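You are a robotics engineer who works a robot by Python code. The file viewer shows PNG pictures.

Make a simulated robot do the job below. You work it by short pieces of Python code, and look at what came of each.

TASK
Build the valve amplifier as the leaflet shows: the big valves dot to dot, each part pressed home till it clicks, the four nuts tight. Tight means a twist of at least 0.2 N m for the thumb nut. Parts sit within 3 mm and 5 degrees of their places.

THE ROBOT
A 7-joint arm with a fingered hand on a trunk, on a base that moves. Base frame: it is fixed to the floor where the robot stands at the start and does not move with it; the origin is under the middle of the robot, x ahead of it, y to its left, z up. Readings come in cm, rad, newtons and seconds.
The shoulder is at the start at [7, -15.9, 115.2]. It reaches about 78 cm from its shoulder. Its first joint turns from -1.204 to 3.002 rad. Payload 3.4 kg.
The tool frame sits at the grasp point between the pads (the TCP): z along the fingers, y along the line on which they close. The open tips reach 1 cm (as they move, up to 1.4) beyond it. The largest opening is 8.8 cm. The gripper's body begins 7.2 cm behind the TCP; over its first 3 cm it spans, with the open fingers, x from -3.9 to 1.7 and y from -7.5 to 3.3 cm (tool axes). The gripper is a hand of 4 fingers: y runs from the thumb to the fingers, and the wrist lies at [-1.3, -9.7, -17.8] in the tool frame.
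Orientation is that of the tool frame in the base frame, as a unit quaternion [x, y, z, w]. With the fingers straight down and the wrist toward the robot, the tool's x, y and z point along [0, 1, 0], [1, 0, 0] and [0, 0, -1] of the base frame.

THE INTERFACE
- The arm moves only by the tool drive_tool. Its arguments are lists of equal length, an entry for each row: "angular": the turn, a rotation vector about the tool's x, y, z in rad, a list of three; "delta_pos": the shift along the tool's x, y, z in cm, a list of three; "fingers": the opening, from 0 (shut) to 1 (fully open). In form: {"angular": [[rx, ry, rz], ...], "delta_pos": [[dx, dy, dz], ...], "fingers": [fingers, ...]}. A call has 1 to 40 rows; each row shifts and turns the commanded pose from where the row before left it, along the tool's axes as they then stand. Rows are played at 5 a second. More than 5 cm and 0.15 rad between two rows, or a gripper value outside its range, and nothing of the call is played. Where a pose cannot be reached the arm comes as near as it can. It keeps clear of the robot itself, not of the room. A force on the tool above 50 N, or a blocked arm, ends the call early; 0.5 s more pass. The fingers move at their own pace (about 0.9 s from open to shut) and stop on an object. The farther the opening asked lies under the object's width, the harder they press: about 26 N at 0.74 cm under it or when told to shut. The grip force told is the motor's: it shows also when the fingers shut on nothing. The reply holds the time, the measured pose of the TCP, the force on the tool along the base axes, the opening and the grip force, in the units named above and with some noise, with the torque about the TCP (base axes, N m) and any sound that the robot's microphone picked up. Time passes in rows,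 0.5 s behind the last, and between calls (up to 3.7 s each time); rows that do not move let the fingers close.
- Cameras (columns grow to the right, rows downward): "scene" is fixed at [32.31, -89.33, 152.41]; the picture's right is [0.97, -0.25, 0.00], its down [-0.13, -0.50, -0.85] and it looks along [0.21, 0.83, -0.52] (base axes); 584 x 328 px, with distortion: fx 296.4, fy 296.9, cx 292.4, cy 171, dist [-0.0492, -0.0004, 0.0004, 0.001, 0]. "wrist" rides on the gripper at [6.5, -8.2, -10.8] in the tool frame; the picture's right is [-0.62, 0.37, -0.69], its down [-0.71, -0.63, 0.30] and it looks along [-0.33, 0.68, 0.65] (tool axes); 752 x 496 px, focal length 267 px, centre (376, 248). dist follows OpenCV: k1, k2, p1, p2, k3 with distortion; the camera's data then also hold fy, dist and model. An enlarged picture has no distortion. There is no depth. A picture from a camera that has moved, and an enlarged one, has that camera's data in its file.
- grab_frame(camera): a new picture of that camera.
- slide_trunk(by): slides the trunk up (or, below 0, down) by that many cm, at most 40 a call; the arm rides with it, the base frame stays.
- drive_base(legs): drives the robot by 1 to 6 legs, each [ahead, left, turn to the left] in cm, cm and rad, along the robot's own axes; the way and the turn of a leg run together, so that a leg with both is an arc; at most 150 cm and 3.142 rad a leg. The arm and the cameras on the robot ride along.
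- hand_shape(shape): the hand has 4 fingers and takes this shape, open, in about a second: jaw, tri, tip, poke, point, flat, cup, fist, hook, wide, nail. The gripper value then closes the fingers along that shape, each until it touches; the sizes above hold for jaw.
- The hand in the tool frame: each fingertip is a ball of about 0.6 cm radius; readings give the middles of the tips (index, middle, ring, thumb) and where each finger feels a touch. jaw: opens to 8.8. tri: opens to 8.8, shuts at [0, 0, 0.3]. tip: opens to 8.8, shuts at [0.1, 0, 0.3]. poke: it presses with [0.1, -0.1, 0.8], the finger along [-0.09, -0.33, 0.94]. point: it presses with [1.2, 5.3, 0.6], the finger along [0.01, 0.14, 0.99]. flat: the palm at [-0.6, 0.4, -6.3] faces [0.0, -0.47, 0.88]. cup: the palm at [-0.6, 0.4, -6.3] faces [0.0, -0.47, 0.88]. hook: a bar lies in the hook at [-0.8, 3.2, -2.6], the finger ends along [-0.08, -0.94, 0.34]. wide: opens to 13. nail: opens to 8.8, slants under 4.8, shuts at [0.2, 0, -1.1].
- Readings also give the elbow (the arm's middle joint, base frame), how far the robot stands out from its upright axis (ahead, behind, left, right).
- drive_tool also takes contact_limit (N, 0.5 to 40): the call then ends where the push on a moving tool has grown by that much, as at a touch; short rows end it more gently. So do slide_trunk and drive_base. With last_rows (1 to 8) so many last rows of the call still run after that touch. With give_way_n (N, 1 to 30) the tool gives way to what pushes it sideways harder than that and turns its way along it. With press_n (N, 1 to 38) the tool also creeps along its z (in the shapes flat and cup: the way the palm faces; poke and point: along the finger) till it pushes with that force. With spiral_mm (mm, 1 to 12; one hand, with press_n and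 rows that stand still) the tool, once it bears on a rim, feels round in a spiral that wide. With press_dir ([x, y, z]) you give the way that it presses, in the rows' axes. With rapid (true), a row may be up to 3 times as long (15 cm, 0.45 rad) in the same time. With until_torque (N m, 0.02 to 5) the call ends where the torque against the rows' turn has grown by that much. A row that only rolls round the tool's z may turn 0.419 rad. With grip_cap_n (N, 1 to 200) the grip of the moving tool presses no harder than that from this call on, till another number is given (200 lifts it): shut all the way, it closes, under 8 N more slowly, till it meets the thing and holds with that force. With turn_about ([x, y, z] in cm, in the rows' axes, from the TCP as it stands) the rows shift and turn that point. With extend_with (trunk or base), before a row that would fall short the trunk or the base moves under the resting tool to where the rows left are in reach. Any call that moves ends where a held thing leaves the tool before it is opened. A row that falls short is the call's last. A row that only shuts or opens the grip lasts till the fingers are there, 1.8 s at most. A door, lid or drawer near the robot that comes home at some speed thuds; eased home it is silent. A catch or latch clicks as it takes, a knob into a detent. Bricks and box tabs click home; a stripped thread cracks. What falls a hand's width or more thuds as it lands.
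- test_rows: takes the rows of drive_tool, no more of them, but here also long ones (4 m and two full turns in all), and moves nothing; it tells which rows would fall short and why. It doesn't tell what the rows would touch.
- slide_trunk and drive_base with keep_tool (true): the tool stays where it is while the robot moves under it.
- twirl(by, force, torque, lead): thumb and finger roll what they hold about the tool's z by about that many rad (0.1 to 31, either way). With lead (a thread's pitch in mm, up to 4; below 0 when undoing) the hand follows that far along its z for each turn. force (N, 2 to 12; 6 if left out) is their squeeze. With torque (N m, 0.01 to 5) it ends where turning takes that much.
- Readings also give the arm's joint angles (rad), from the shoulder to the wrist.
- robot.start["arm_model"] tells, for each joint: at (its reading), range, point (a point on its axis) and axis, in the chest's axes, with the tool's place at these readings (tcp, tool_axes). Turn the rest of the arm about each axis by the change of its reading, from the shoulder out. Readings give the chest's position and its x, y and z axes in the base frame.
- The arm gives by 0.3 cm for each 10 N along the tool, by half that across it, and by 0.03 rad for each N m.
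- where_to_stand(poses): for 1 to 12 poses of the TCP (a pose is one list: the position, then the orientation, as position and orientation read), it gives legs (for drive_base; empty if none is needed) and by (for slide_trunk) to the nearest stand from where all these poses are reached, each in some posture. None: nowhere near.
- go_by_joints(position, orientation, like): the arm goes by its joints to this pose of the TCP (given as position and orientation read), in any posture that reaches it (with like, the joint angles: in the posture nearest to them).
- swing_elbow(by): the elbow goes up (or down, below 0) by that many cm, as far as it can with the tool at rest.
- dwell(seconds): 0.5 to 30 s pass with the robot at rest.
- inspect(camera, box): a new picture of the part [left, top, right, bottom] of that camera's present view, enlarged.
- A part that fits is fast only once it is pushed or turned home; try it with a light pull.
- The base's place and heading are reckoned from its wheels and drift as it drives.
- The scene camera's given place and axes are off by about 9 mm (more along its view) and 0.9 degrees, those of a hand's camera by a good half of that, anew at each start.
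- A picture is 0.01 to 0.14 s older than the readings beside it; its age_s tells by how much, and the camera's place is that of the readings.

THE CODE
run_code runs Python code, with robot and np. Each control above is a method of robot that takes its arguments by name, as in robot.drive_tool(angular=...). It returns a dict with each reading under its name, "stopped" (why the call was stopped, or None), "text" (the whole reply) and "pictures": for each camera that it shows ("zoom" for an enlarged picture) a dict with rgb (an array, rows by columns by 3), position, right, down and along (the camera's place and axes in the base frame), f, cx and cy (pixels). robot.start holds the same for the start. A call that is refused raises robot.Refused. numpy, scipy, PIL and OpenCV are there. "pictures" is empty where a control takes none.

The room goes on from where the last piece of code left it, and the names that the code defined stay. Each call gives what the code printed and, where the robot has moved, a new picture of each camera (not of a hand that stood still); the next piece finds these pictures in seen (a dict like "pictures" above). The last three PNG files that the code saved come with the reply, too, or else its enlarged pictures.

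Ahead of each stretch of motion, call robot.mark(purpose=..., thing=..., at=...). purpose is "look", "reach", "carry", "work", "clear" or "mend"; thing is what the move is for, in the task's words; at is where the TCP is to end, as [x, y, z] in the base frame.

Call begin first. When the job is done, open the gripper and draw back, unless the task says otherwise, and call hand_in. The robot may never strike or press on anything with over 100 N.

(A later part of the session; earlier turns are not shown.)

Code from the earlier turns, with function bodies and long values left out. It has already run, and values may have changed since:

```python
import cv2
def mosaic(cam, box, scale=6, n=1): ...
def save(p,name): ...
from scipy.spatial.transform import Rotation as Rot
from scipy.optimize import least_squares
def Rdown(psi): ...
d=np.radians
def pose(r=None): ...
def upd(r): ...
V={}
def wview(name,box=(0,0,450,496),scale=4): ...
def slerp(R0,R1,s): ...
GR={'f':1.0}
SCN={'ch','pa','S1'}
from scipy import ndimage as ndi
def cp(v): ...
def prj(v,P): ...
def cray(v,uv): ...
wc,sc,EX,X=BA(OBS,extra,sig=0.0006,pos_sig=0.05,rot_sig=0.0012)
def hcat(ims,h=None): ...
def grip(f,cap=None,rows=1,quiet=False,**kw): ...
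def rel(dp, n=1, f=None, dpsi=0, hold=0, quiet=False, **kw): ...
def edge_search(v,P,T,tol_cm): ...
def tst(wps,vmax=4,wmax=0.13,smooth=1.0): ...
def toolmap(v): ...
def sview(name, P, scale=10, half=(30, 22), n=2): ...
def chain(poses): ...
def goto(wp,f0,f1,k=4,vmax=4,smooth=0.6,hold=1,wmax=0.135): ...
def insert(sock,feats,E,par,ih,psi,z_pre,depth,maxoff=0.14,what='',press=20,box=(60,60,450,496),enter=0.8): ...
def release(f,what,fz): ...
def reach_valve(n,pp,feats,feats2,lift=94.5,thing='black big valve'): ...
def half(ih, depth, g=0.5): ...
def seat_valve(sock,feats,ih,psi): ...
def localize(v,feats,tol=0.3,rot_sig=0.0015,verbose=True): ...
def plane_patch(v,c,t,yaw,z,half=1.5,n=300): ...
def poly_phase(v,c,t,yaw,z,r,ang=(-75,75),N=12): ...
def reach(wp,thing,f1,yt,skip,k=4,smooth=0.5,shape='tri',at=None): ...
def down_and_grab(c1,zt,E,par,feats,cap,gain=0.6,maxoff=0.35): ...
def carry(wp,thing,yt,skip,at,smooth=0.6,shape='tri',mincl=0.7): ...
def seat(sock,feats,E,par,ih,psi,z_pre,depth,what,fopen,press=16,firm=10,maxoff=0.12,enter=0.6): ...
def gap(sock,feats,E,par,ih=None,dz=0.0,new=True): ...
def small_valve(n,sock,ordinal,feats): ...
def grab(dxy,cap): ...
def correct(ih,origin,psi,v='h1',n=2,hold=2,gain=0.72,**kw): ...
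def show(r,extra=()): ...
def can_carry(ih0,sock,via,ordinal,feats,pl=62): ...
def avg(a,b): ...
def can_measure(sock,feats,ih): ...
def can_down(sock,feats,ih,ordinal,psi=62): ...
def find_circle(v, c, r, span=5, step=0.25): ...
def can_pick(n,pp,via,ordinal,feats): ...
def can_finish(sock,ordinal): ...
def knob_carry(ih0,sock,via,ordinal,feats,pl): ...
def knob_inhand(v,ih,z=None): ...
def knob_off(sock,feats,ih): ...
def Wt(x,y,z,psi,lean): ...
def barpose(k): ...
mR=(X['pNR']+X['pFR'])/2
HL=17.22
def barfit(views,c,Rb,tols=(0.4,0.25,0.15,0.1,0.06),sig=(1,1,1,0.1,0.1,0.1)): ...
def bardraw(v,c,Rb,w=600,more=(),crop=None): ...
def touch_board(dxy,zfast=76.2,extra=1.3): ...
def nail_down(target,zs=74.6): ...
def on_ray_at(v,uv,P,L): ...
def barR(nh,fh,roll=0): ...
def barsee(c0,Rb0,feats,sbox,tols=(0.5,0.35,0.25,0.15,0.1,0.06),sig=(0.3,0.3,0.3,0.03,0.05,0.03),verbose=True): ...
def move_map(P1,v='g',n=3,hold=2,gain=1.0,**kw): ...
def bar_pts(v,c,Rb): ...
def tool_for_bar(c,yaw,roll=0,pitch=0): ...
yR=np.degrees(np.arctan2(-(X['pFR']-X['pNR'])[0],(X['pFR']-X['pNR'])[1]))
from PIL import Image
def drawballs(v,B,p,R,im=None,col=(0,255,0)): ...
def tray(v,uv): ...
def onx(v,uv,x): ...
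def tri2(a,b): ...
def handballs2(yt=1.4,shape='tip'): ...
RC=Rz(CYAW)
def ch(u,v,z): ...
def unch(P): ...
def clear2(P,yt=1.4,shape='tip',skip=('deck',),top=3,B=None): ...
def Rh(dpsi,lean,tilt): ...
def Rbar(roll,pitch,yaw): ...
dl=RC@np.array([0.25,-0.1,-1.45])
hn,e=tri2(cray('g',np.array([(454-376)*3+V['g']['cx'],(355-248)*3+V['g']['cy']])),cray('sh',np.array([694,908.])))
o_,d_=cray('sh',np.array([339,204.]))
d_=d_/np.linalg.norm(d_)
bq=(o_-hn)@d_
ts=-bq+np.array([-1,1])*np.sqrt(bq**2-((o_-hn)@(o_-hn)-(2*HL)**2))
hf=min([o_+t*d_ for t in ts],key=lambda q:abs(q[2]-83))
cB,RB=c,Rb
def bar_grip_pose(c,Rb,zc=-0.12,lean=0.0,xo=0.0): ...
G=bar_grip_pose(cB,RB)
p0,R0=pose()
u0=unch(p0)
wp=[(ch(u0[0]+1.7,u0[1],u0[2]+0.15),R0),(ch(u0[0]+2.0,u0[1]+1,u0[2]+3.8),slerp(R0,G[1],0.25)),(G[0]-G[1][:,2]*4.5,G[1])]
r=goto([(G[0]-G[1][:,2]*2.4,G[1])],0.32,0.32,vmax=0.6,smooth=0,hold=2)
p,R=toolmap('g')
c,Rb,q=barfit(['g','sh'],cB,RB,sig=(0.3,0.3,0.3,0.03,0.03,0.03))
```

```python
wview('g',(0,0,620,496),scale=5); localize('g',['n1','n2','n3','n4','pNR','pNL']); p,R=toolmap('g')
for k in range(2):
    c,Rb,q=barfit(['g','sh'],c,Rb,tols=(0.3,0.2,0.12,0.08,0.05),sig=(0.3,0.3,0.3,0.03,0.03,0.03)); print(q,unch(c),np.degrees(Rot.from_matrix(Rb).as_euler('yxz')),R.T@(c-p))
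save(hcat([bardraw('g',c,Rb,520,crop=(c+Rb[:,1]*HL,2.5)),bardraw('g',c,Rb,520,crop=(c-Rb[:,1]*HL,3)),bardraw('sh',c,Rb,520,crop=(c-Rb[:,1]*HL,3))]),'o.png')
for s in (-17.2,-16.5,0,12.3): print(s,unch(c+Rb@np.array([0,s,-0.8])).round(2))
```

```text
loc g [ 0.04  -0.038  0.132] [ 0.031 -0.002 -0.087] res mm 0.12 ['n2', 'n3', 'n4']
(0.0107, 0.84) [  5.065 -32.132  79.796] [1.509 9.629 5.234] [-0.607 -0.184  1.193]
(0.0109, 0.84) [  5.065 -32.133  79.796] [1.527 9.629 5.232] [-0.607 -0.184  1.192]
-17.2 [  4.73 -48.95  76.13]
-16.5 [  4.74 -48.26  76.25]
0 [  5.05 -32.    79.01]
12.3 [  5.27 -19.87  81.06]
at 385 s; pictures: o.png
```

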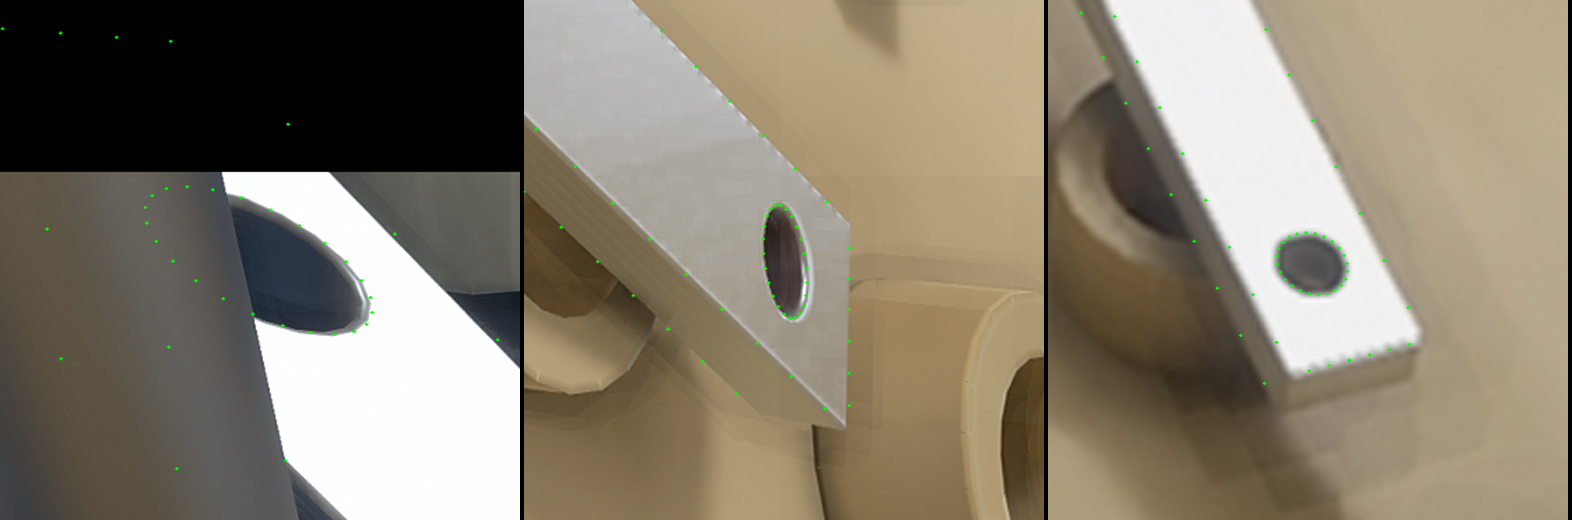

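```python
cB,RB=c,Rb; bc,bR=R.T@(c-p),R.T@Rb
Rb0=barR(c-Rb[:,1]*HL,c+Rb[:,1]*HL)
G=bar_grip_pose(cB,Rb0,zc=-0.15)
robot.mark(purpose='mend',thing='bar',at=[float(x) for x in G[0]])
r=move_map(G,v='g',n=3,hold=2,gain=0.85)
wview('g',(0,0,620,496),scale=4); localize('g',['n1','n2','n3','n4','pNR','pNL']); p,R=toolmap('g')
V['sh']=mosaic('scene',[270,170,365,280],scale=10,n=2)
c,Rb,q=barfit(['g','sh'],cB,RB,tols=(0.3,0.2,0.12,0.08,0.05),sig=(0.1,0.1,0.1,0.01,0.01,0.01)); print(q,unch(c),np.degrees(Rot.from_matrix(Rb).as_euler('yxz')),'top centre in tool',R.T@(c-p),np.degrees(Rot.from_matrix(Rdown(0)@R.T@Rb).as_euler('yxz')))
save(hcat([bardraw('g',c,Rb,620,crop=(p,3.5)),bardraw('sh',c,Rb,620,crop=(p,4))]),'o.png')
```

```text
t 386.5 p [62.93 -8.37 79.35] psi 4.9 F [0.0, 0.0, -0.2] w 2.71 g 0.0 mF [0.04, -0.2, -0.26]
loc g [-0.104  0.102  0.057] [0.007 0.003 0.004] res mm 0.01 ['n2', 'n3']
(0.0142, 0.81) [  5.1   -32.128  79.73 ] [1.528 9.391 5.144] top centre in tool [-0.17  -0.077 -0.294] [ 1.816 -0.699  0.247]
at 386 s; pictures: scene, wrist, o.png
```

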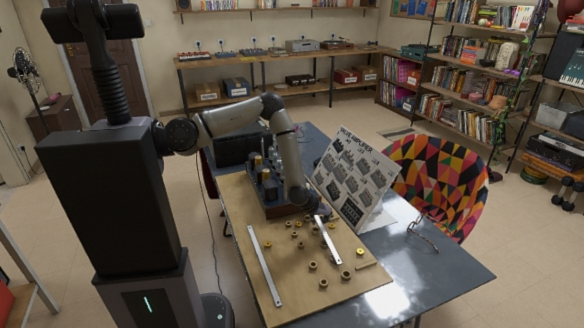

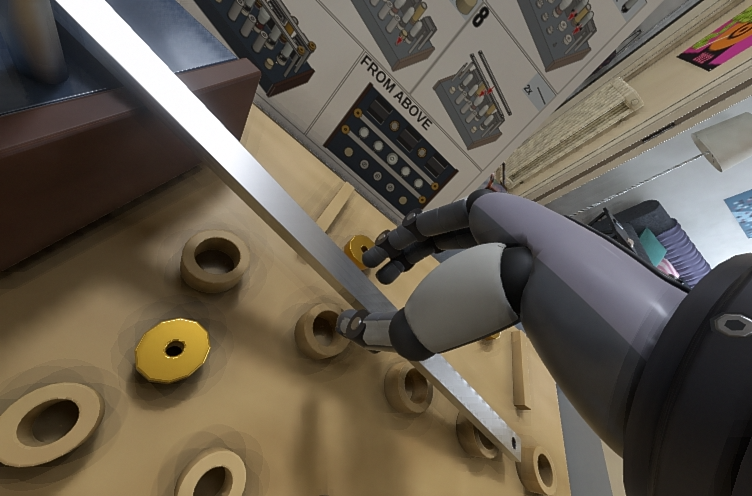

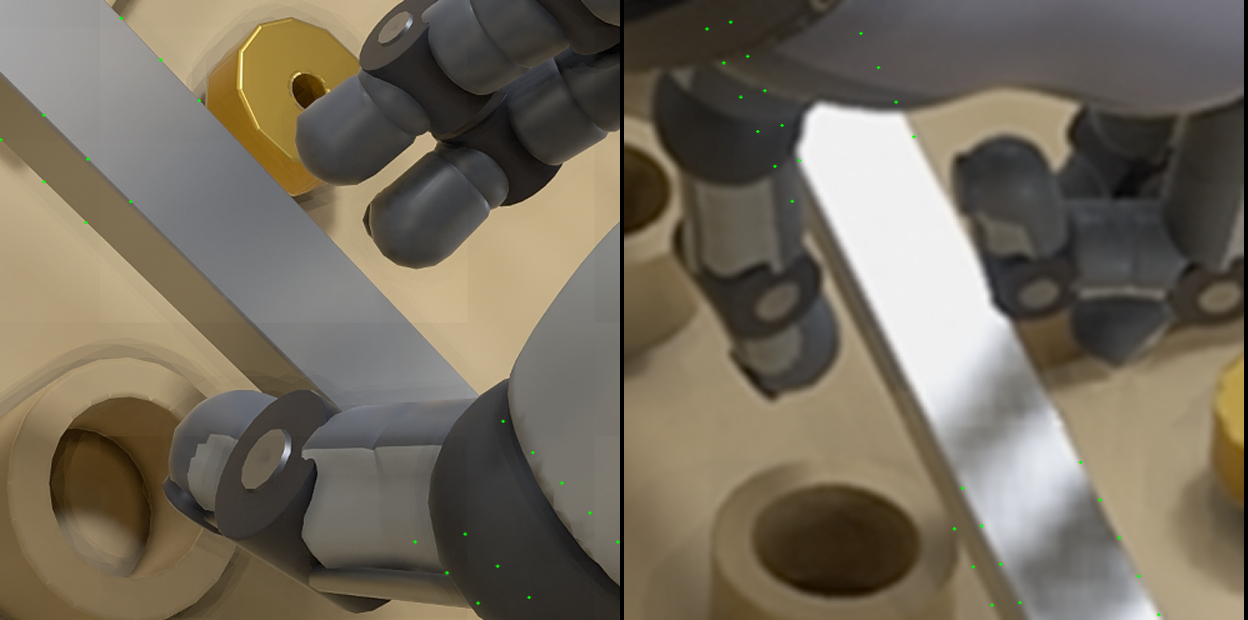

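```python
def uncrop(v,P,size,w,uv):
    q=prj(v,P); h=int(size*V[v]['f']/np.linalg.norm(P-cp(v)[0])); s=w/(2*h); return (np.array(uv)+0.5)/s-0.5+[int(q[0])-h,int(q[1])-h]
wg=lambda uv:uncrop('g',p,3.5,620,uv); ws=lambda uv:uncrop('sh',p,4,620,uv)
print('thumb',tri2(tray('g',wg((230,448))),tray('sh',ws((160,336)))))
print('middle',tri2(tray('g',wg((420,216))),tray('sh',ws((496,310)))))
print('index',onx('g',wg((347,134)),0.72),'middle',onx('g',wg((420,216)),-0.69),'thumb',onx('g',wg((230,448)),0))
print('bar mid in tool',R.T@(c-Rb[:,2]*0.4-p),R.T@(cB-Rb[:,2]*0.4-p))
Image.fromarray(np.zeros((8,8,3),np.uint8)).save('o.png')
```

```text
thumb (array([ 0.123, -1.986, -0.058]), [0.023453600725684642, 0.02345360072568631])
middle (array([-0.697,  2.195, -0.091]), [0.02425203741568759, 0.024252037415678756])
index [ 0.72   2.217 -0.03 ] middle [-0.69   2.155 -0.099] thumb [ 0.    -1.836  0.151]
bar mid in tool [-0.175 -0.09   0.106] [-0.169 -0.124  0.039]
at 386 s; pictures: o.png
```

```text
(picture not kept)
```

```python
robot.mark(purpose='mend',thing='bar',at=[float(x) for x in pose()[0]])
dl=R@np.array([-0.14,-0.15,0.25])
r=rel(dl,n=1,hold=1,quiet=True)
r=grip(0,cap=10,rows=3); print(r.get('touch'))
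wview('g',(0,0,620,496),scale=4); localize('g',['n1','n2','n3','n4','pNR','pNL']); p,R=toolmap('g')
V['sh']=mosaic('scene',[270,170,365,280],scale=10,n=2)
c,Rb,q=barfit(['g','sh'],cB,RB,tols=(0.4,0.3,0.2,0.12,0.08,0.05),sig=(0.2,0.2,0.2,0.02,0.1,0.02)); print(q,unch(c),np.degrees(Rot.from_matrix(Rb).as_euler('yxz')),'top centre in tool',R.T@(c-p),np.degrees(Rot.from_matrix(Rdown(0)@R.T@Rb).as_euler('yxz')))
save(hcat([bardraw('g',c,Rb,520,crop=(p,3.5)),bardraw('sh',c,Rb,520,crop=(p,4)),bardraw('g',c,Rb,520,crop=(c-Rb[:,1]*HL,3))]),'o.png')
```

```text
t 388.6 p [62.79 -8.59 79.04] psi 4.9 F [-0.6, -0.3, 0.0] w 1.25 g 9.9 mF [-0.05, -0.07, -0.06] | fingertips [[0.74, 1.16, 0.34], [-0.63, 1.08, 0.33], [-2.13, -0.68, -5.16], [0.01, -1.31, 0.18]]
[[0.85, 0.7, 0.29], [-0.66, 0.73, 0.31], None, [0.0, -0.92, 0.2]]
loc g [-0.037  0.018 -0.046] [ 0.004  0.012 -0.037] res mm 0.05 ['n2', 'n3']
(0.017, 0.77) [  5.03  -32.143  79.765] [2.811 9.467 5.527] top centre in tool [ 0.021  0.016 -0.715] [ 3.121 -0.549  0.609]
at 389 s; pictures: scene, wrist, o.png
```

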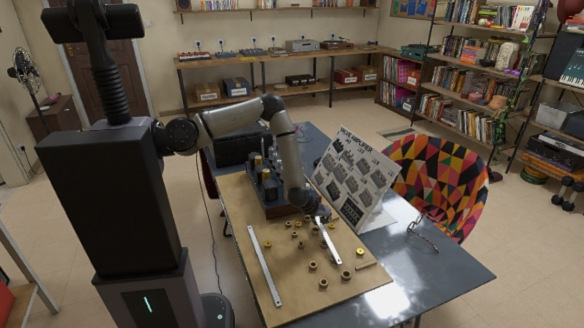

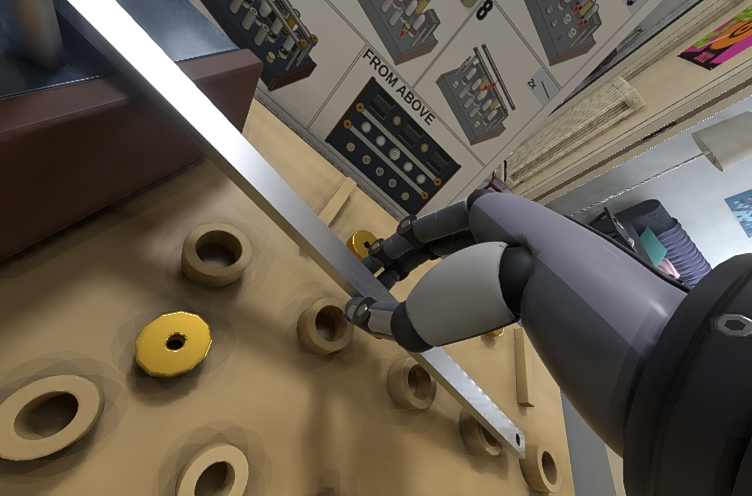

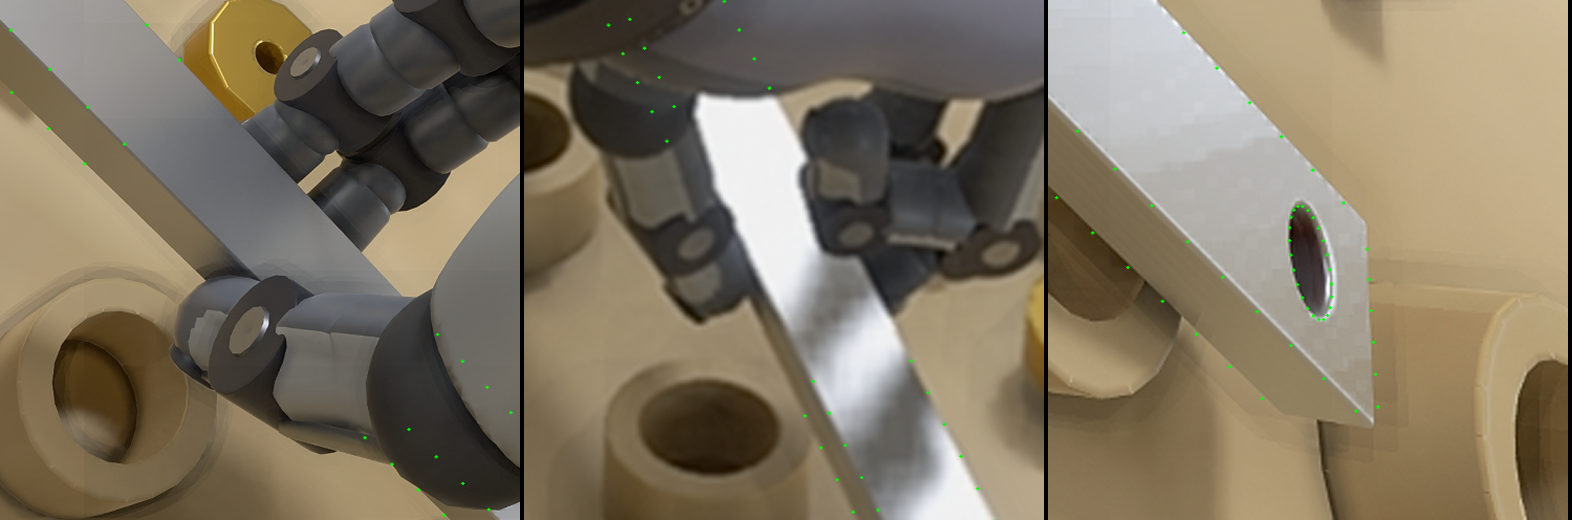

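```python
bc,bR=R.T@(c-p),R.T@Rb
wp=[tool_for_bar(ch(5.4,-32.2,82.3),5.7,2.8,8)]
rest=[tool_for_bar(ch(6.0,-32.2,90),6,2,3),tool_for_bar(ch(6.0,-31,97),6.3,0,0),tool_for_bar(ch(5.5,-20,97.5),6.3,0,0),tool_for_bar(ch(4,-6,97.3),6.3,0,0),tool_for_bar(mR+[0,0,3],yR),tool_for_bar(mR+[0,0,-1.2],yR)]
print(chain(wp+rest))
robot.mark(purpose='carry',thing='bar',at=[float(x) for x in wp[-1][0]])
r=goto(wp,0,0,vmax=1.0,wmax=0.05,smooth=0,hold=2); print(r.get('touch'),r['fingertips'])
def barnow(feats,sbox,scale=4,sig=(0.2,0.2,0.2,0.03,0.05,0.03),tols=(0.5,0.35,0.25,0.15,0.1,0.06),draw=True):
    global p,R
    wview('g',(0,0,620,496),scale=scale); localize('g',feats); p,R=toolmap('g'); V['sh']=mosaic('scene',sbox,scale=10,n=2)
    c,Rb,q=barfit(['g','sh'],p+R@bc,R@bR,tols=tols,sig=sig)
    print(' bar',q,'uvz',unch(c).round(2),'r,p,y',np.degrees(Rot.from_matrix(Rb).as_euler('yxz')).round(2),'| in tool',(R.T@(c-p)).round(2),np.degrees(Rot.from_matrix(Rdown(0)@R.T@Rb).as_euler('yxz')).round(2))
    if draw: save(hcat([bardraw('g',c,Rb,700),bardraw('sh',c,Rb,560)]),'o.png')
    return c,Rb
c,Rb=barnow(['n1','n2','n3','n4','pNR','pNL'],[270,160,365,275])
```

```text
None
t 390.0 p [63.19 -8.83 81.37] psi 5.0 F [0.2, -0.8, -0.4] w 1.24 g 9.8 mF [0.27, 0.0, -1.26] | joint angles [2.471, 1.103, -1.48, 1.868, 2.274, -0.892, -2.087] | elbow [47.36, 2.72, 122.58]
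[[0.82, 0.71, 0.34], [-0.66, 0.72, 0.26], None, [0.0, -0.89, 0.17]] [[0.74, 1.16, 0.34], [-0.63, 1.08, 0.33], [-2.11, -0.4, -5.54], [0.01, -1.31, 0.18]]
loc g [-0.068  0.107  0.001] [0.01  0.007 0.001] res mm 0.01 ['n2']
 bar (0.0225, 0.69) uvz [  5.38 -32.31  82.38] r,p,y [3.39 7.98 6.27] | in tool [ 0.03 -0.08 -0.82] [ 3.65 -0.35  1.21]
at 390 s; pictures: scene, wrist, o.png
```

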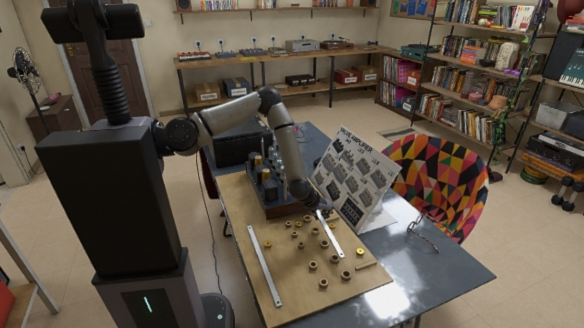

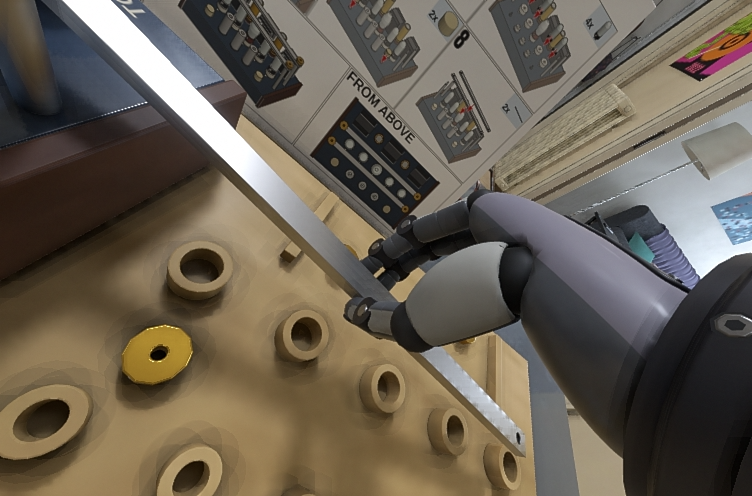

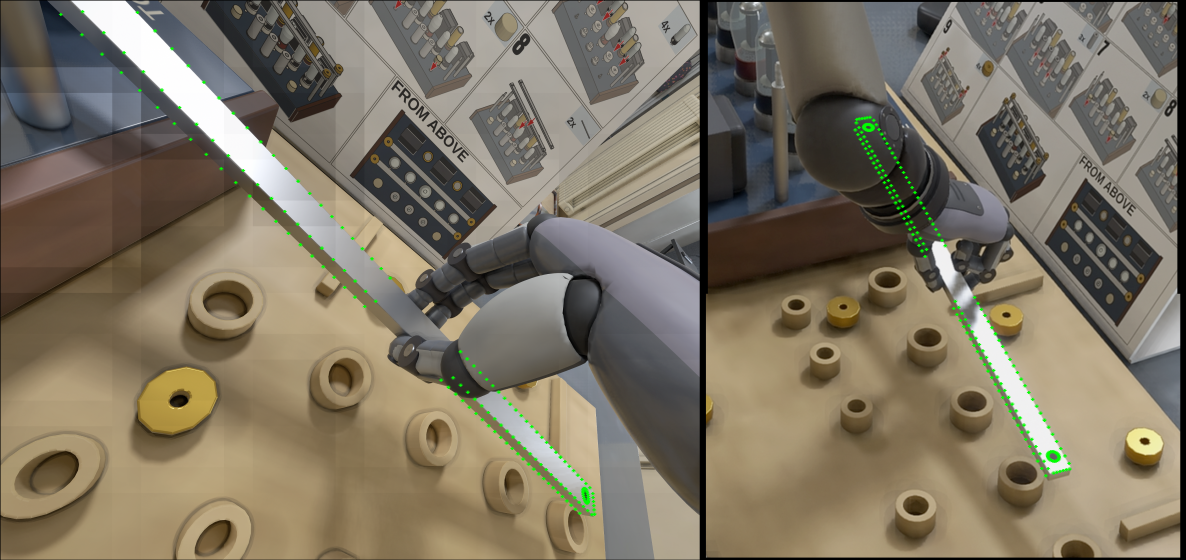

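```python
bc,bR=(bc+R.T@(c-p))/2,R.T@Rb
wp=[tool_for_bar(ch(6.0,-32.2,90),6,2,3),tool_for_bar(ch(6.0,-31,97),6.3,0,0),tool_for_bar(ch(5.5,-20,97.6),6.3,0,0),tool_for_bar(ch(3.8,-5,97.2),6.3,0,0),tool_for_bar(mR+[0,0,2.2],yR)]
robot.mark(purpose='carry',thing='bar',at=[float(x) for x in wp[-1][0]])
r=goto(wp,0,0,vmax=1.9,wmax=0.05,smooth=1.5,hold=2); print(r.get('touch'),r['fingertips'])
FP=['pNL','pNR','pFL','pFR','cs1','cs2','cs3','D1','D2','D3','D4','D5']
c,Rb=barnow(FP,[250,110,335,195])
```

```text
t 396.6 p [57.53 23.19 95.73] psi 5.2 F [-0.1, 0.0, -2.0] w 1.24 g 10.2 mF [0.1, -0.17, -1.4] | joint angles [2.361, 0.058, -0.89, 2.051, 2.238, -0.075, -1.408] | elbow [26.18, 19.26, 133.76]
[[0.77, 0.64, 0.36], [-0.86, 0.67, 0.34], None, [0.13, -0.92, 0.15]] [[0.74, 1.16, 0.34], [-0.75, 1.12, 0.29], [-2.11, -0.4, -5.54], [0.1, -1.26, 0.25]]
loc g [ 0.025 -0.212 -0.119] [ 0.103 -0.058  0.039] res mm 0.22 ['pNR', 'pFR', 'cs1', 'cs2', 'D1', 'D3', 'D4']
 bar (0.0221, 0.61) uvz [ 3.14 -0.12 96.54] r,p,y [-1.34  0.01  5.16] | in tool [-0.14 -0.13 -0.91] [ 2.28 -0.4  -0.13]
at 397 s; pictures: scene, wrist, o.png
```

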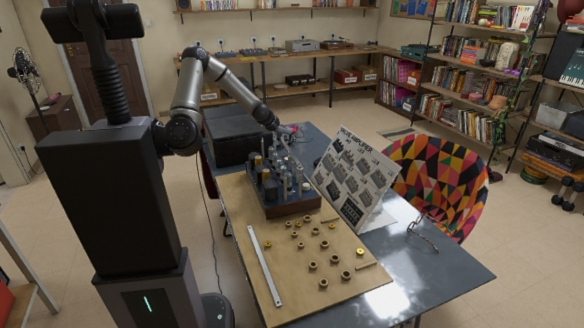

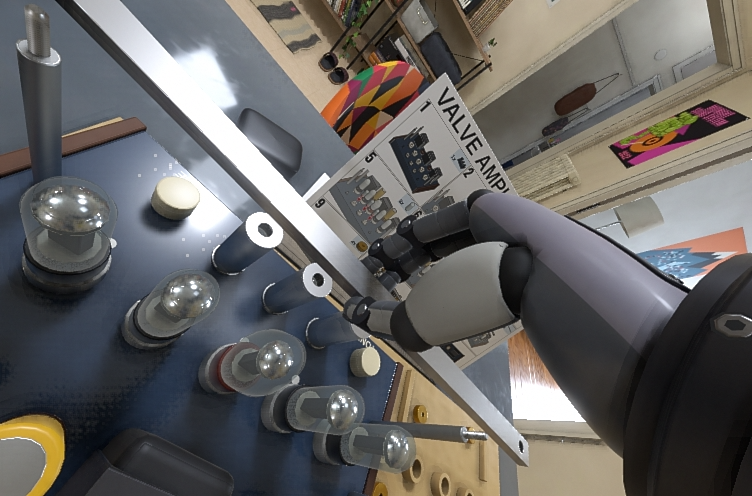

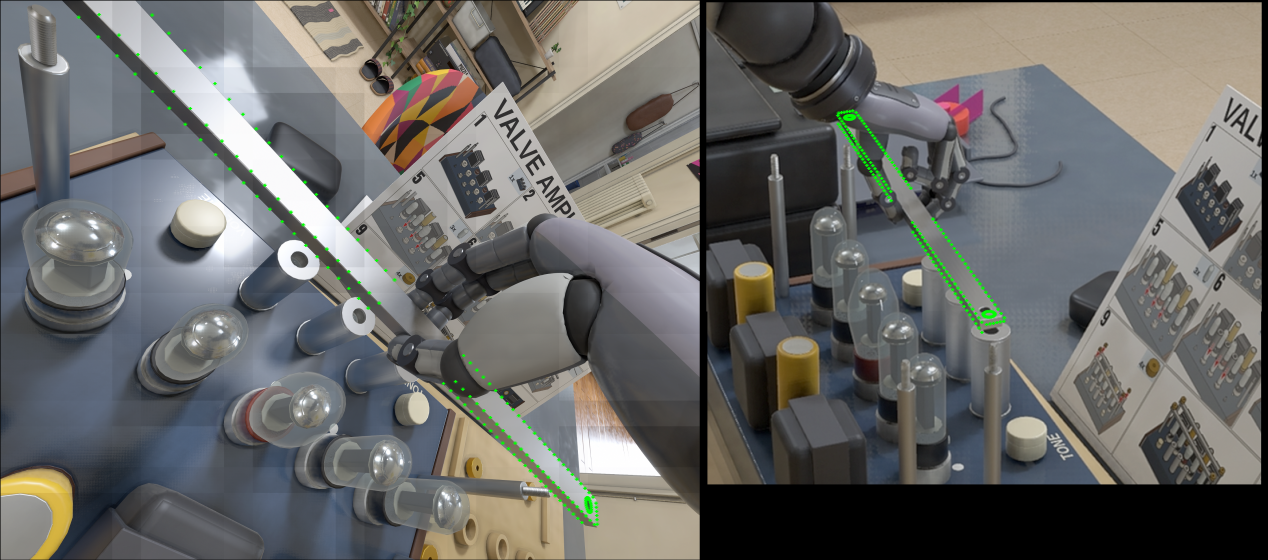

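```python
def postpts(n,v):
    P=X[n]; out=[]
    o=cp(v)[0]; e=np.cross(P-o,[0,0,1.]); e/=np.linalg.norm(e)
    for z in np.linspace(92.1,93.9,5): out+=[np.r_[P[:2],z]+s*0.3*e for s in (-1,1)]
    for z in np.linspace(89,91.8,6): out+=[np.r_[P[:2],z]+s*0.6*e for s in (-1,1)]
    for a in np.linspace(0,6.28,16): out+=[np.r_[P[:2]+0.58*np.array([np.cos(a),np.sin(a)]),91.95],np.r_[P[:2]+0.2*np.array([np.cos(a),np.sin(a)]),P[2]]]
    return np.array(out)
def ends(c,Rb,nn='pNR',nf='pFR',w=390):
    V['s1']=sview('s1',X[nn]+[0,0,0.5],scale=14,n=4); V['s2']=sview('s2',X[nf]+[0,0,0.5],scale=14,n=4)
    ims=[bardraw(v,c,Rb,w,more=[postpts(n,v)],crop=(X[n]+[0,0,0.3],2.8)) for v,n in (('g',nn),('g',nf),('s1',nn),('s2',nf))]
    save(np.vstack([np.hstack([cv2.resize(i,(560,560)) for i in ims[:2]]),np.hstack([cv2.resize(i,(560,560)) for i in ims[2:]])]),'o.png')
c,Rb,q=barfit(['g','sh'],c,Rb,tols=(0.25,0.15,0.1,0.06),sig=(0.2,0.2,0.2,0.03,0.05,0.03)); print(q,unch(c),np.degrees(Rot.from_matrix(Rb).as_euler('yxz')).round(2),R.T@(c-p))
ends(c,Rb,w=560)
```

```text
(0.0228, 0.61) [ 3.142 -0.122 96.542] [-1.3   0.01  5.17] [-0.146 -0.136 -0.916]
at 397 s; pictures: o.png
```

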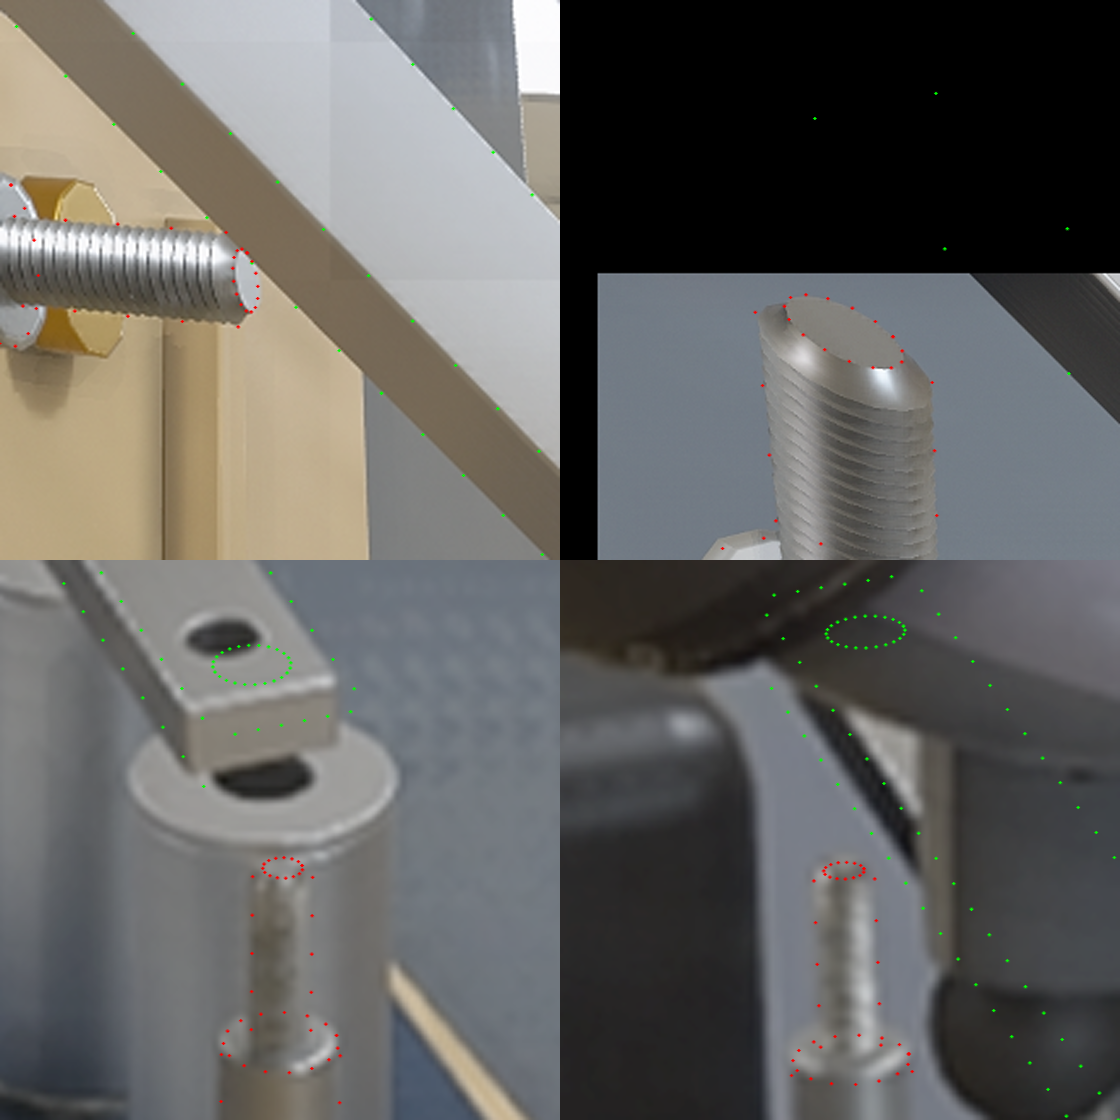

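```python
def hole_uv(v,P,win=1.2):
    q=prj(v,P); ppc=V[v]['f']/((P-cp(v)[0])@cp(v)[1][:,2]); h=int(win*ppc); l,t=int(q[0])-h,int(q[1])-h
    g=ndi.gaussian_filter(V[v]['rgb'][t:t+2*h,l:l+2*h].astype(float).mean(2),1.0); best=None
    for th in np.linspace(g.min()+8,np.percentile(g,80),14):
        lab,n=ndi.label(g<th)
        for i in range(1,n+1):
            m=lab==i
            if m[0].any() or m[-1].any() or m[:,0].any() or m[:,-1].any(): continue
            m=ndi.binary_fill_holes(m); a=m.sum()/ppc**2
            if 0.1<a<0.9:
                cy,cx=ndi.center_of_mass(m); gm=ndi.gaussian_gradient_magnitude(g,1.5)[m^ndi.binary_erosion(m)].mean()
                s=gm/(1+(np.hypot(cx-h,cy-h)/ppc/0.6)**2)
                if best is None or s>best[0]: best=(s,np.array([l+cx,t+cy]),a)
    return best[1]
def barfit2(views,c,Rb,hn,cpri,tols=(0.3,0.2,0.12,0.08,0.05),csig=0.1,hsig=0.03,roll0=None):
    x=np.zeros(3+3); h0=hn.copy()
    def tr(x):
        R_=Rot.from_rotvec(x[3:]).as_matrix()@Rb; return h0+x[:3]+R_[:,1]*HL,R_
    for tol in tols:
        M={v:edge_search(v,*bar_pts(v,*tr(x)),tol) for v in views}
        for v in views:
            if v in SCN:
                s=(bar_pts(v,*tr(x))[0]-tr(x)[0])@tr(x)[1][:,1]; M[v][3][s>-3]=False
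        def f(x):
            o=[]
            for v in views:
                e,nn,ppc,ok=M[v]; uv=prj(v,bar_pts(v,*tr(x))[0]); o.append((((uv-e)*nn).sum(1)/ppc)[ok&(ppc>0)])
            return np.concatenate(o)
        sc_=max(0.02,tol*0.2)
        def ff(x):
            a=f(x); return np.r_[np.sign(a)*sc_*np.sqrt(np.log1p((a/sc_)**2)),x[:3]/hsig*0.03,(tr(x)[0]-cpri)/csig*0.03,x[4]/0.05*0.03]
        x=least_squares(ff,x).x
    e=np.abs(f(x)); c_,R_=tr(x); return c_,R_,(round(float(np.median(e)),4),round(float(np.mean(e<0.035)),2))
BC0=np.array([0.02,0.02,-0.72])
def barmeas(nn='pNR',nf='pFR',guess=None,BC=None):
    BC=BC0 if BC is None else BC
    cpri=p+R@BC; g=cpri-(R@bR)[:,1]*HL if guess is None else guess
    hn,e=tri2(cray('g',hole_uv('g',g)),cray('s1',hole_uv('s1',g,0.9)))
    c,Rb,q=barfit2(['g','s1'],cpri,barR(hn,cpri,Rot.from_matrix(R@bR).as_euler('yxz')[0]),hn,cpri)
    h1,h2=c-Rb[:,1]*HL,c+Rb[:,1]*HL
    print(' tri',np.round(e,3),(h1-hn).round(2),'fit',q,'r,p,y',np.degrees(Rot.from_matrix(Rb).as_euler('yxz')).round(2),'in tool',(R.T@(c-p)).round(2),np.degrees(Rot.from_matrix(Rdown(0)@R.T@Rb).as_euler('yxz')).round(2))
    print(' near hole - stud',((h1-X[nn])@RC).round(2),' far hole - stud',((h2-X[nf])@RC).round(2))
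    return c,Rb
c,Rb=barmeas(); ends(c,Rb,w=560); save(bardraw('g',c,Rb,1100),'o2.png')
```

```text
Traceback (most recent call last):
  File "code138", line 44, in <module>
    c,Rb=barmeas(); ends(c,Rb,w=560); save(bardraw('g',c,Rb,1100),'o2.png')
         ~~~~~~~^^
  File "code138", line 38, in barmeas
    hn,e=tri2(cray('g',hole_uv('g',g)),cray('s1',hole_uv('s1',g,0.9)))
                                                 ~~~~~~~^^^^^^^^^^^^
  File "code138", line 14, in hole_uv
    return best[1]
           ~~~~^^^
TypeError: 'NoneType' object is not subscriptable
at 397 s; pictures: none, as the robot has not moved
```

```python
def barmeas(nn='pNR',nf='pFR',guess=None,BC=None,win=1.3):
    BC=BC0 if BC is None else BC
    cpri=p+R@BC; g=cpri-(R@bR)[:,1]*HL if guess is None else guess
    hn,e=tri2(cray('g',hole_uv('g',g,win)),cray('s1',hole_uv('s1',g,win)))
    c,Rb,q=barfit2(['g','s1'],cpri,barR(hn,cpri,Rot.from_matrix(R@bR).as_euler('yxz')[0]),hn,cpri)
    h1,h2=c-Rb[:,1]*HL,c+Rb[:,1]*HL
    print(' tri',np.round(e,3),(h1-hn).round(2),'fit',q,'r,p,y',np.degrees(Rot.from_matrix(Rb).as_euler('yxz')).round(2),'in tool',(R.T@(c-p)).round(2),np.degrees(Rot.from_matrix(Rdown(0)@R.T@Rb).as_euler('yxz')).round(2))
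    print(' near hole - stud',((h1-X[nn])@RC).round(2),' far hole - stud',((h2-X[nf])@RC).round(2))
    return c,Rb
c,Rb=barmeas(guess=c-Rb[:,1]*HL+[-0.25,0,0.1]); ends(c,Rb,w=560); save(bardraw('g',c,Rb,1100),'o2.png')
```

```text
tri [0.023 0.023] [ 0.01 -0.04  0.01] fit (0.0122, 0.85) r,p,y [-0.06 -0.96  4.37] in tool [ 0.2  -0.03 -0.75] [ 3.56 -1.42 -0.86]
 near hole - stud [-0.55  0.15  2.67]  far hole - stud [0.64 0.22 2.1 ]
at 397 s; pictures: o.png, o2.png
```

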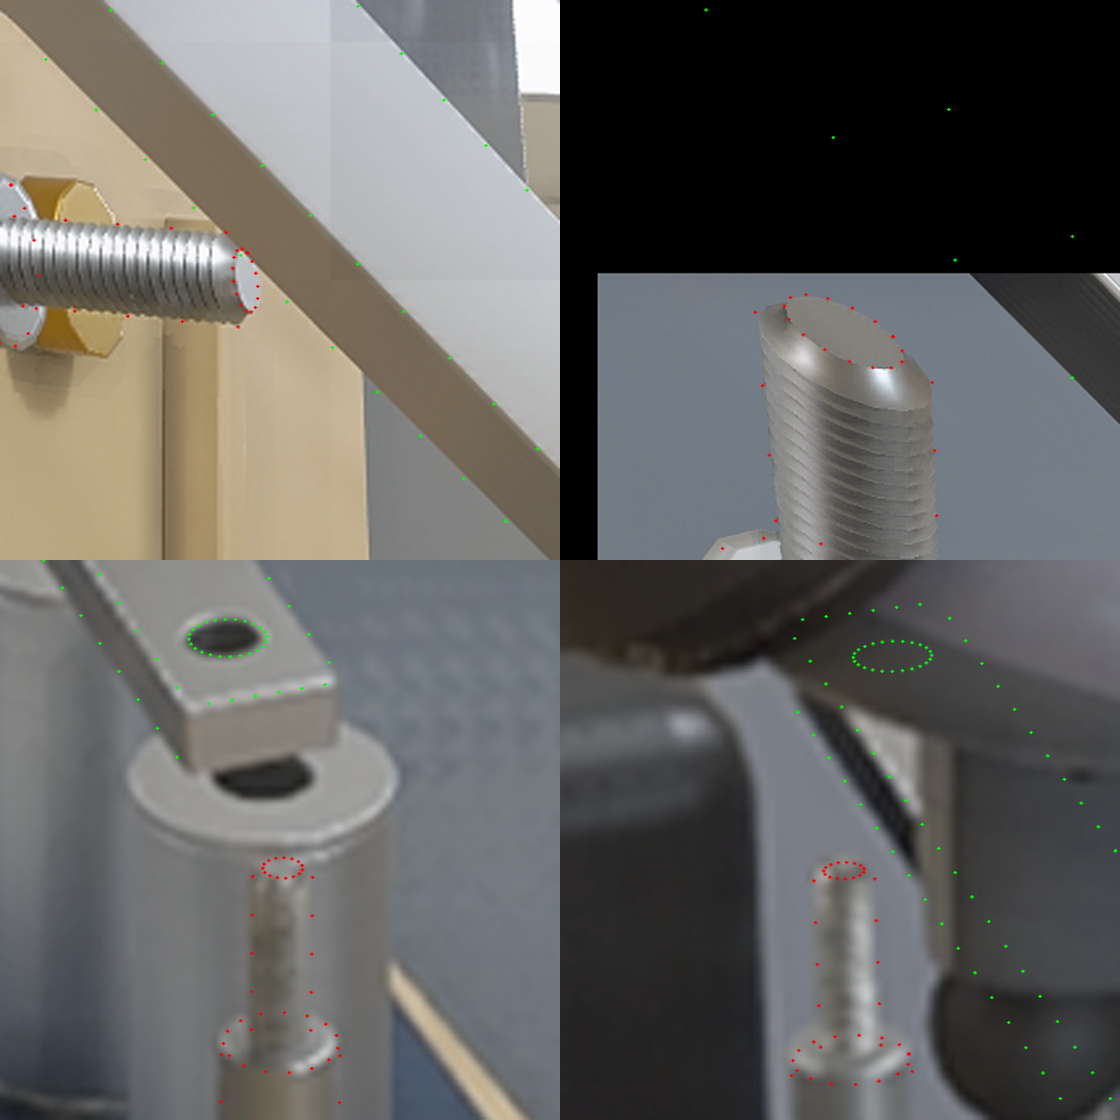

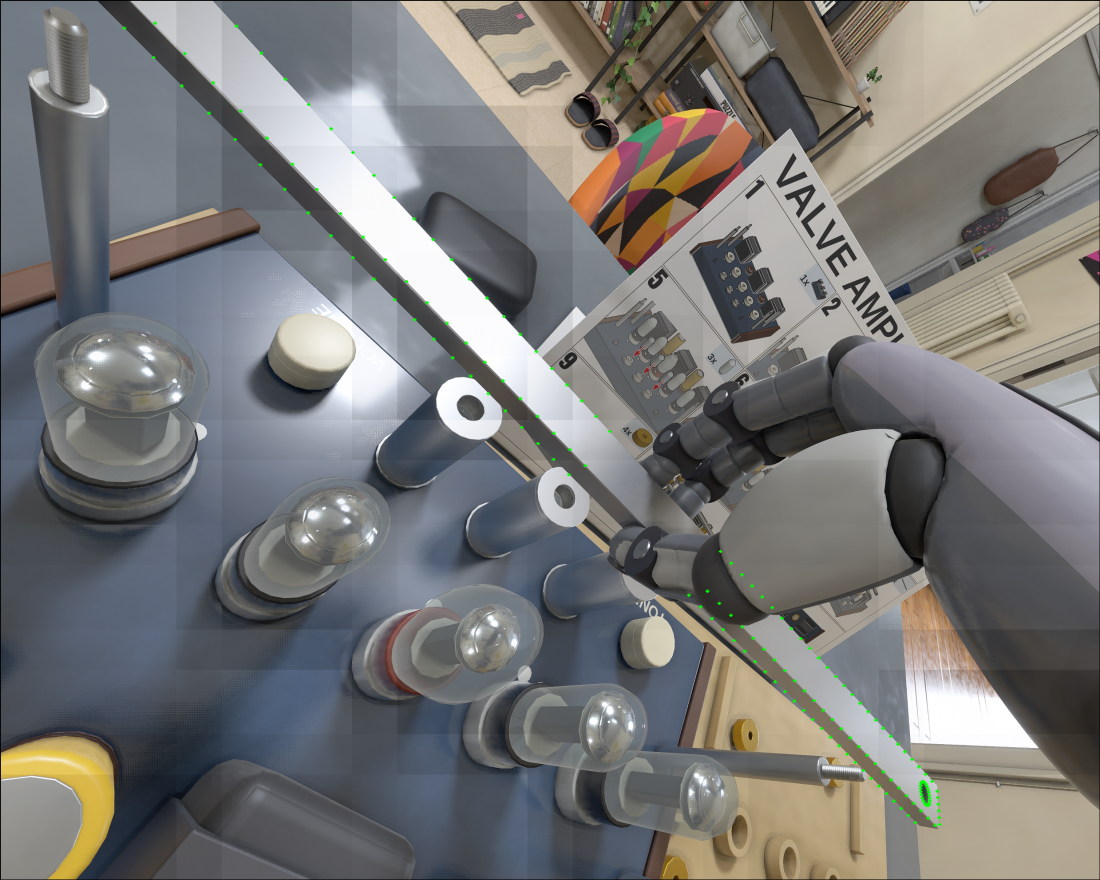

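```python
bc,bR=R.T@(c-p),R.T@Rb; BC0=bc.copy()
T=tool_for_bar(np.r_[mR[:2],95.45],yR,0,0.7)
robot.mark(purpose='carry',thing='bar',at=[float(x) for x in T[0]])
r=move_map(T,v='g',n=4,hold=3,gain=0.85); print(r.get('touch'))
def look_bar(nn='pNR',nf='pFR',feats=FP):
    global p,R,c,Rb
    wview('g',(0,0,620,496),scale=4); localize('g',feats); p,R=toolmap('g')
    V['s1']=sview('s1',X[nn]+[0,2,0.8],scale=14,n=4)
    c,Rb=barmeas(nn,nf); ends(c,Rb,nn,nf,w=560)
look_bar()
```

```text
t 398.1 p [57.49 23.21 94.7 ] psi 7.2 F [-0.3, -0.1, -0.7] w 1.31 g 10.3 mF [0.14, -0.07, -1.05]
[[0.72, 0.7, 0.27], [-0.78, 0.73, 0.2], None, [0.0, -0.88, 0.23]]
loc g [ 0.001 -0.082  0.041] [ 0.017 -0.009  0.074] res mm 0.18 ['cs1', 'cs2', 'D1', 'D3', 'D4']
 tri [0.009 0.009] [ 0.02 -0.02  0.  ] fit (0.0069, 0.84) r,p,y [-1.13  1.93  7.47] in tool [ 0.03  0.01 -0.71] [2.49 0.04 0.18]
 near hole - stud [0.37 0.01 0.85]  far hole - stud [-0.31  0.07  2.01]
at 398 s; pictures: scene, wrist, o.png
```

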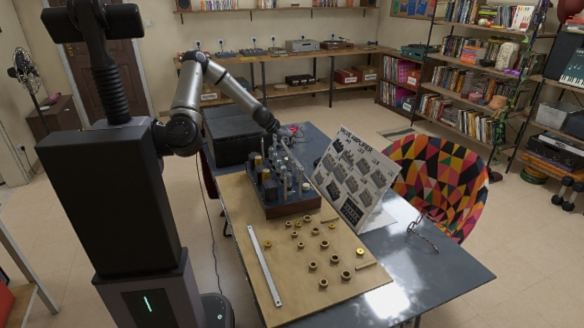

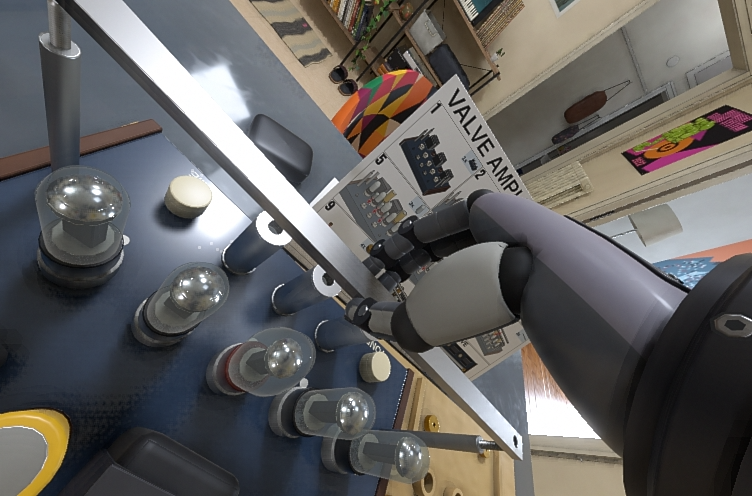

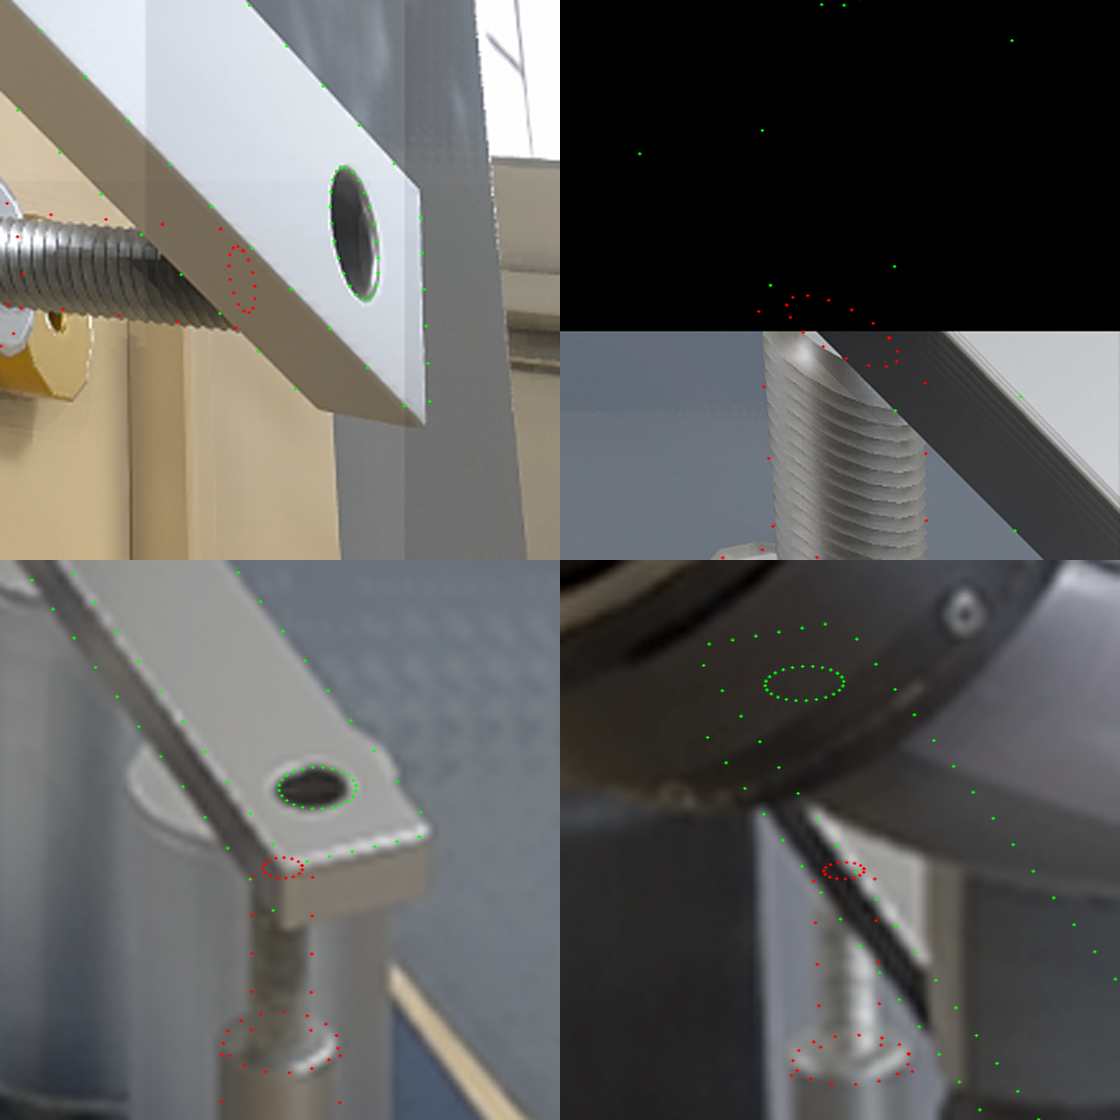

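```python
def bar_adjust(dn,df,n=2,hold=2,gain=0.9,**kw):
    """move the near hole by dn and the far hole by df (chassis axes u,v,z)"""
    dn=RC@np.array(dn,float)*gain; df=RC@np.array(df,float)*gain
    h1,h2=c-Rb[:,1]*HL,c+Rb[:,1]*HL; a=Rb[:,1]; b=(h2+df-h1-dn); b/=np.linalg.norm(b)
    Q=Rot.from_rotvec(np.cross(a,b)).as_matrix(); c1=c+(dn+df)/2
    return move_map((c1+Q@(p-c),Q@R),v='g',n=n,hold=hold,**kw)
robot.mark(purpose='carry',thing='bar',at=[float(x) for x in pose()[0]])
r=bar_adjust([-0.37,-0.03,0.03],[0.31,-0.03,-0.3]); bR=R.T@Rb; BC0=np.array([0.04,0.01,-0.71])
look_bar()
```

```text
t 399.0 p [57.39 23.28 94.56] psi 6.1 F [0.0, 1.4, -2.2] w 1.31 g 10.1 mF [0.29, -0.22, -1.34]
loc g [ 0.01  -0.046 -0.078] [ 0.04  -0.201  0.03 ] res mm 0.46 ['pNR', 'cs1', 'cs2', 'D1', 'D2', 'D3', 'D4']
 tri [0.006 0.006] [ 0.01 -0.02 -0.01] fit (0.0084, 0.93) r,p,y [-1.46  1.44  6.36] in tool [ 0.06  0.04 -0.68] [ 2.01 -0.01  0.2 ]
 near hole - stud [-0.05  0.11  0.81]  far hole - stud [-0.06  0.19  1.68]
at 399 s; pictures: scene, wrist, o.png
```

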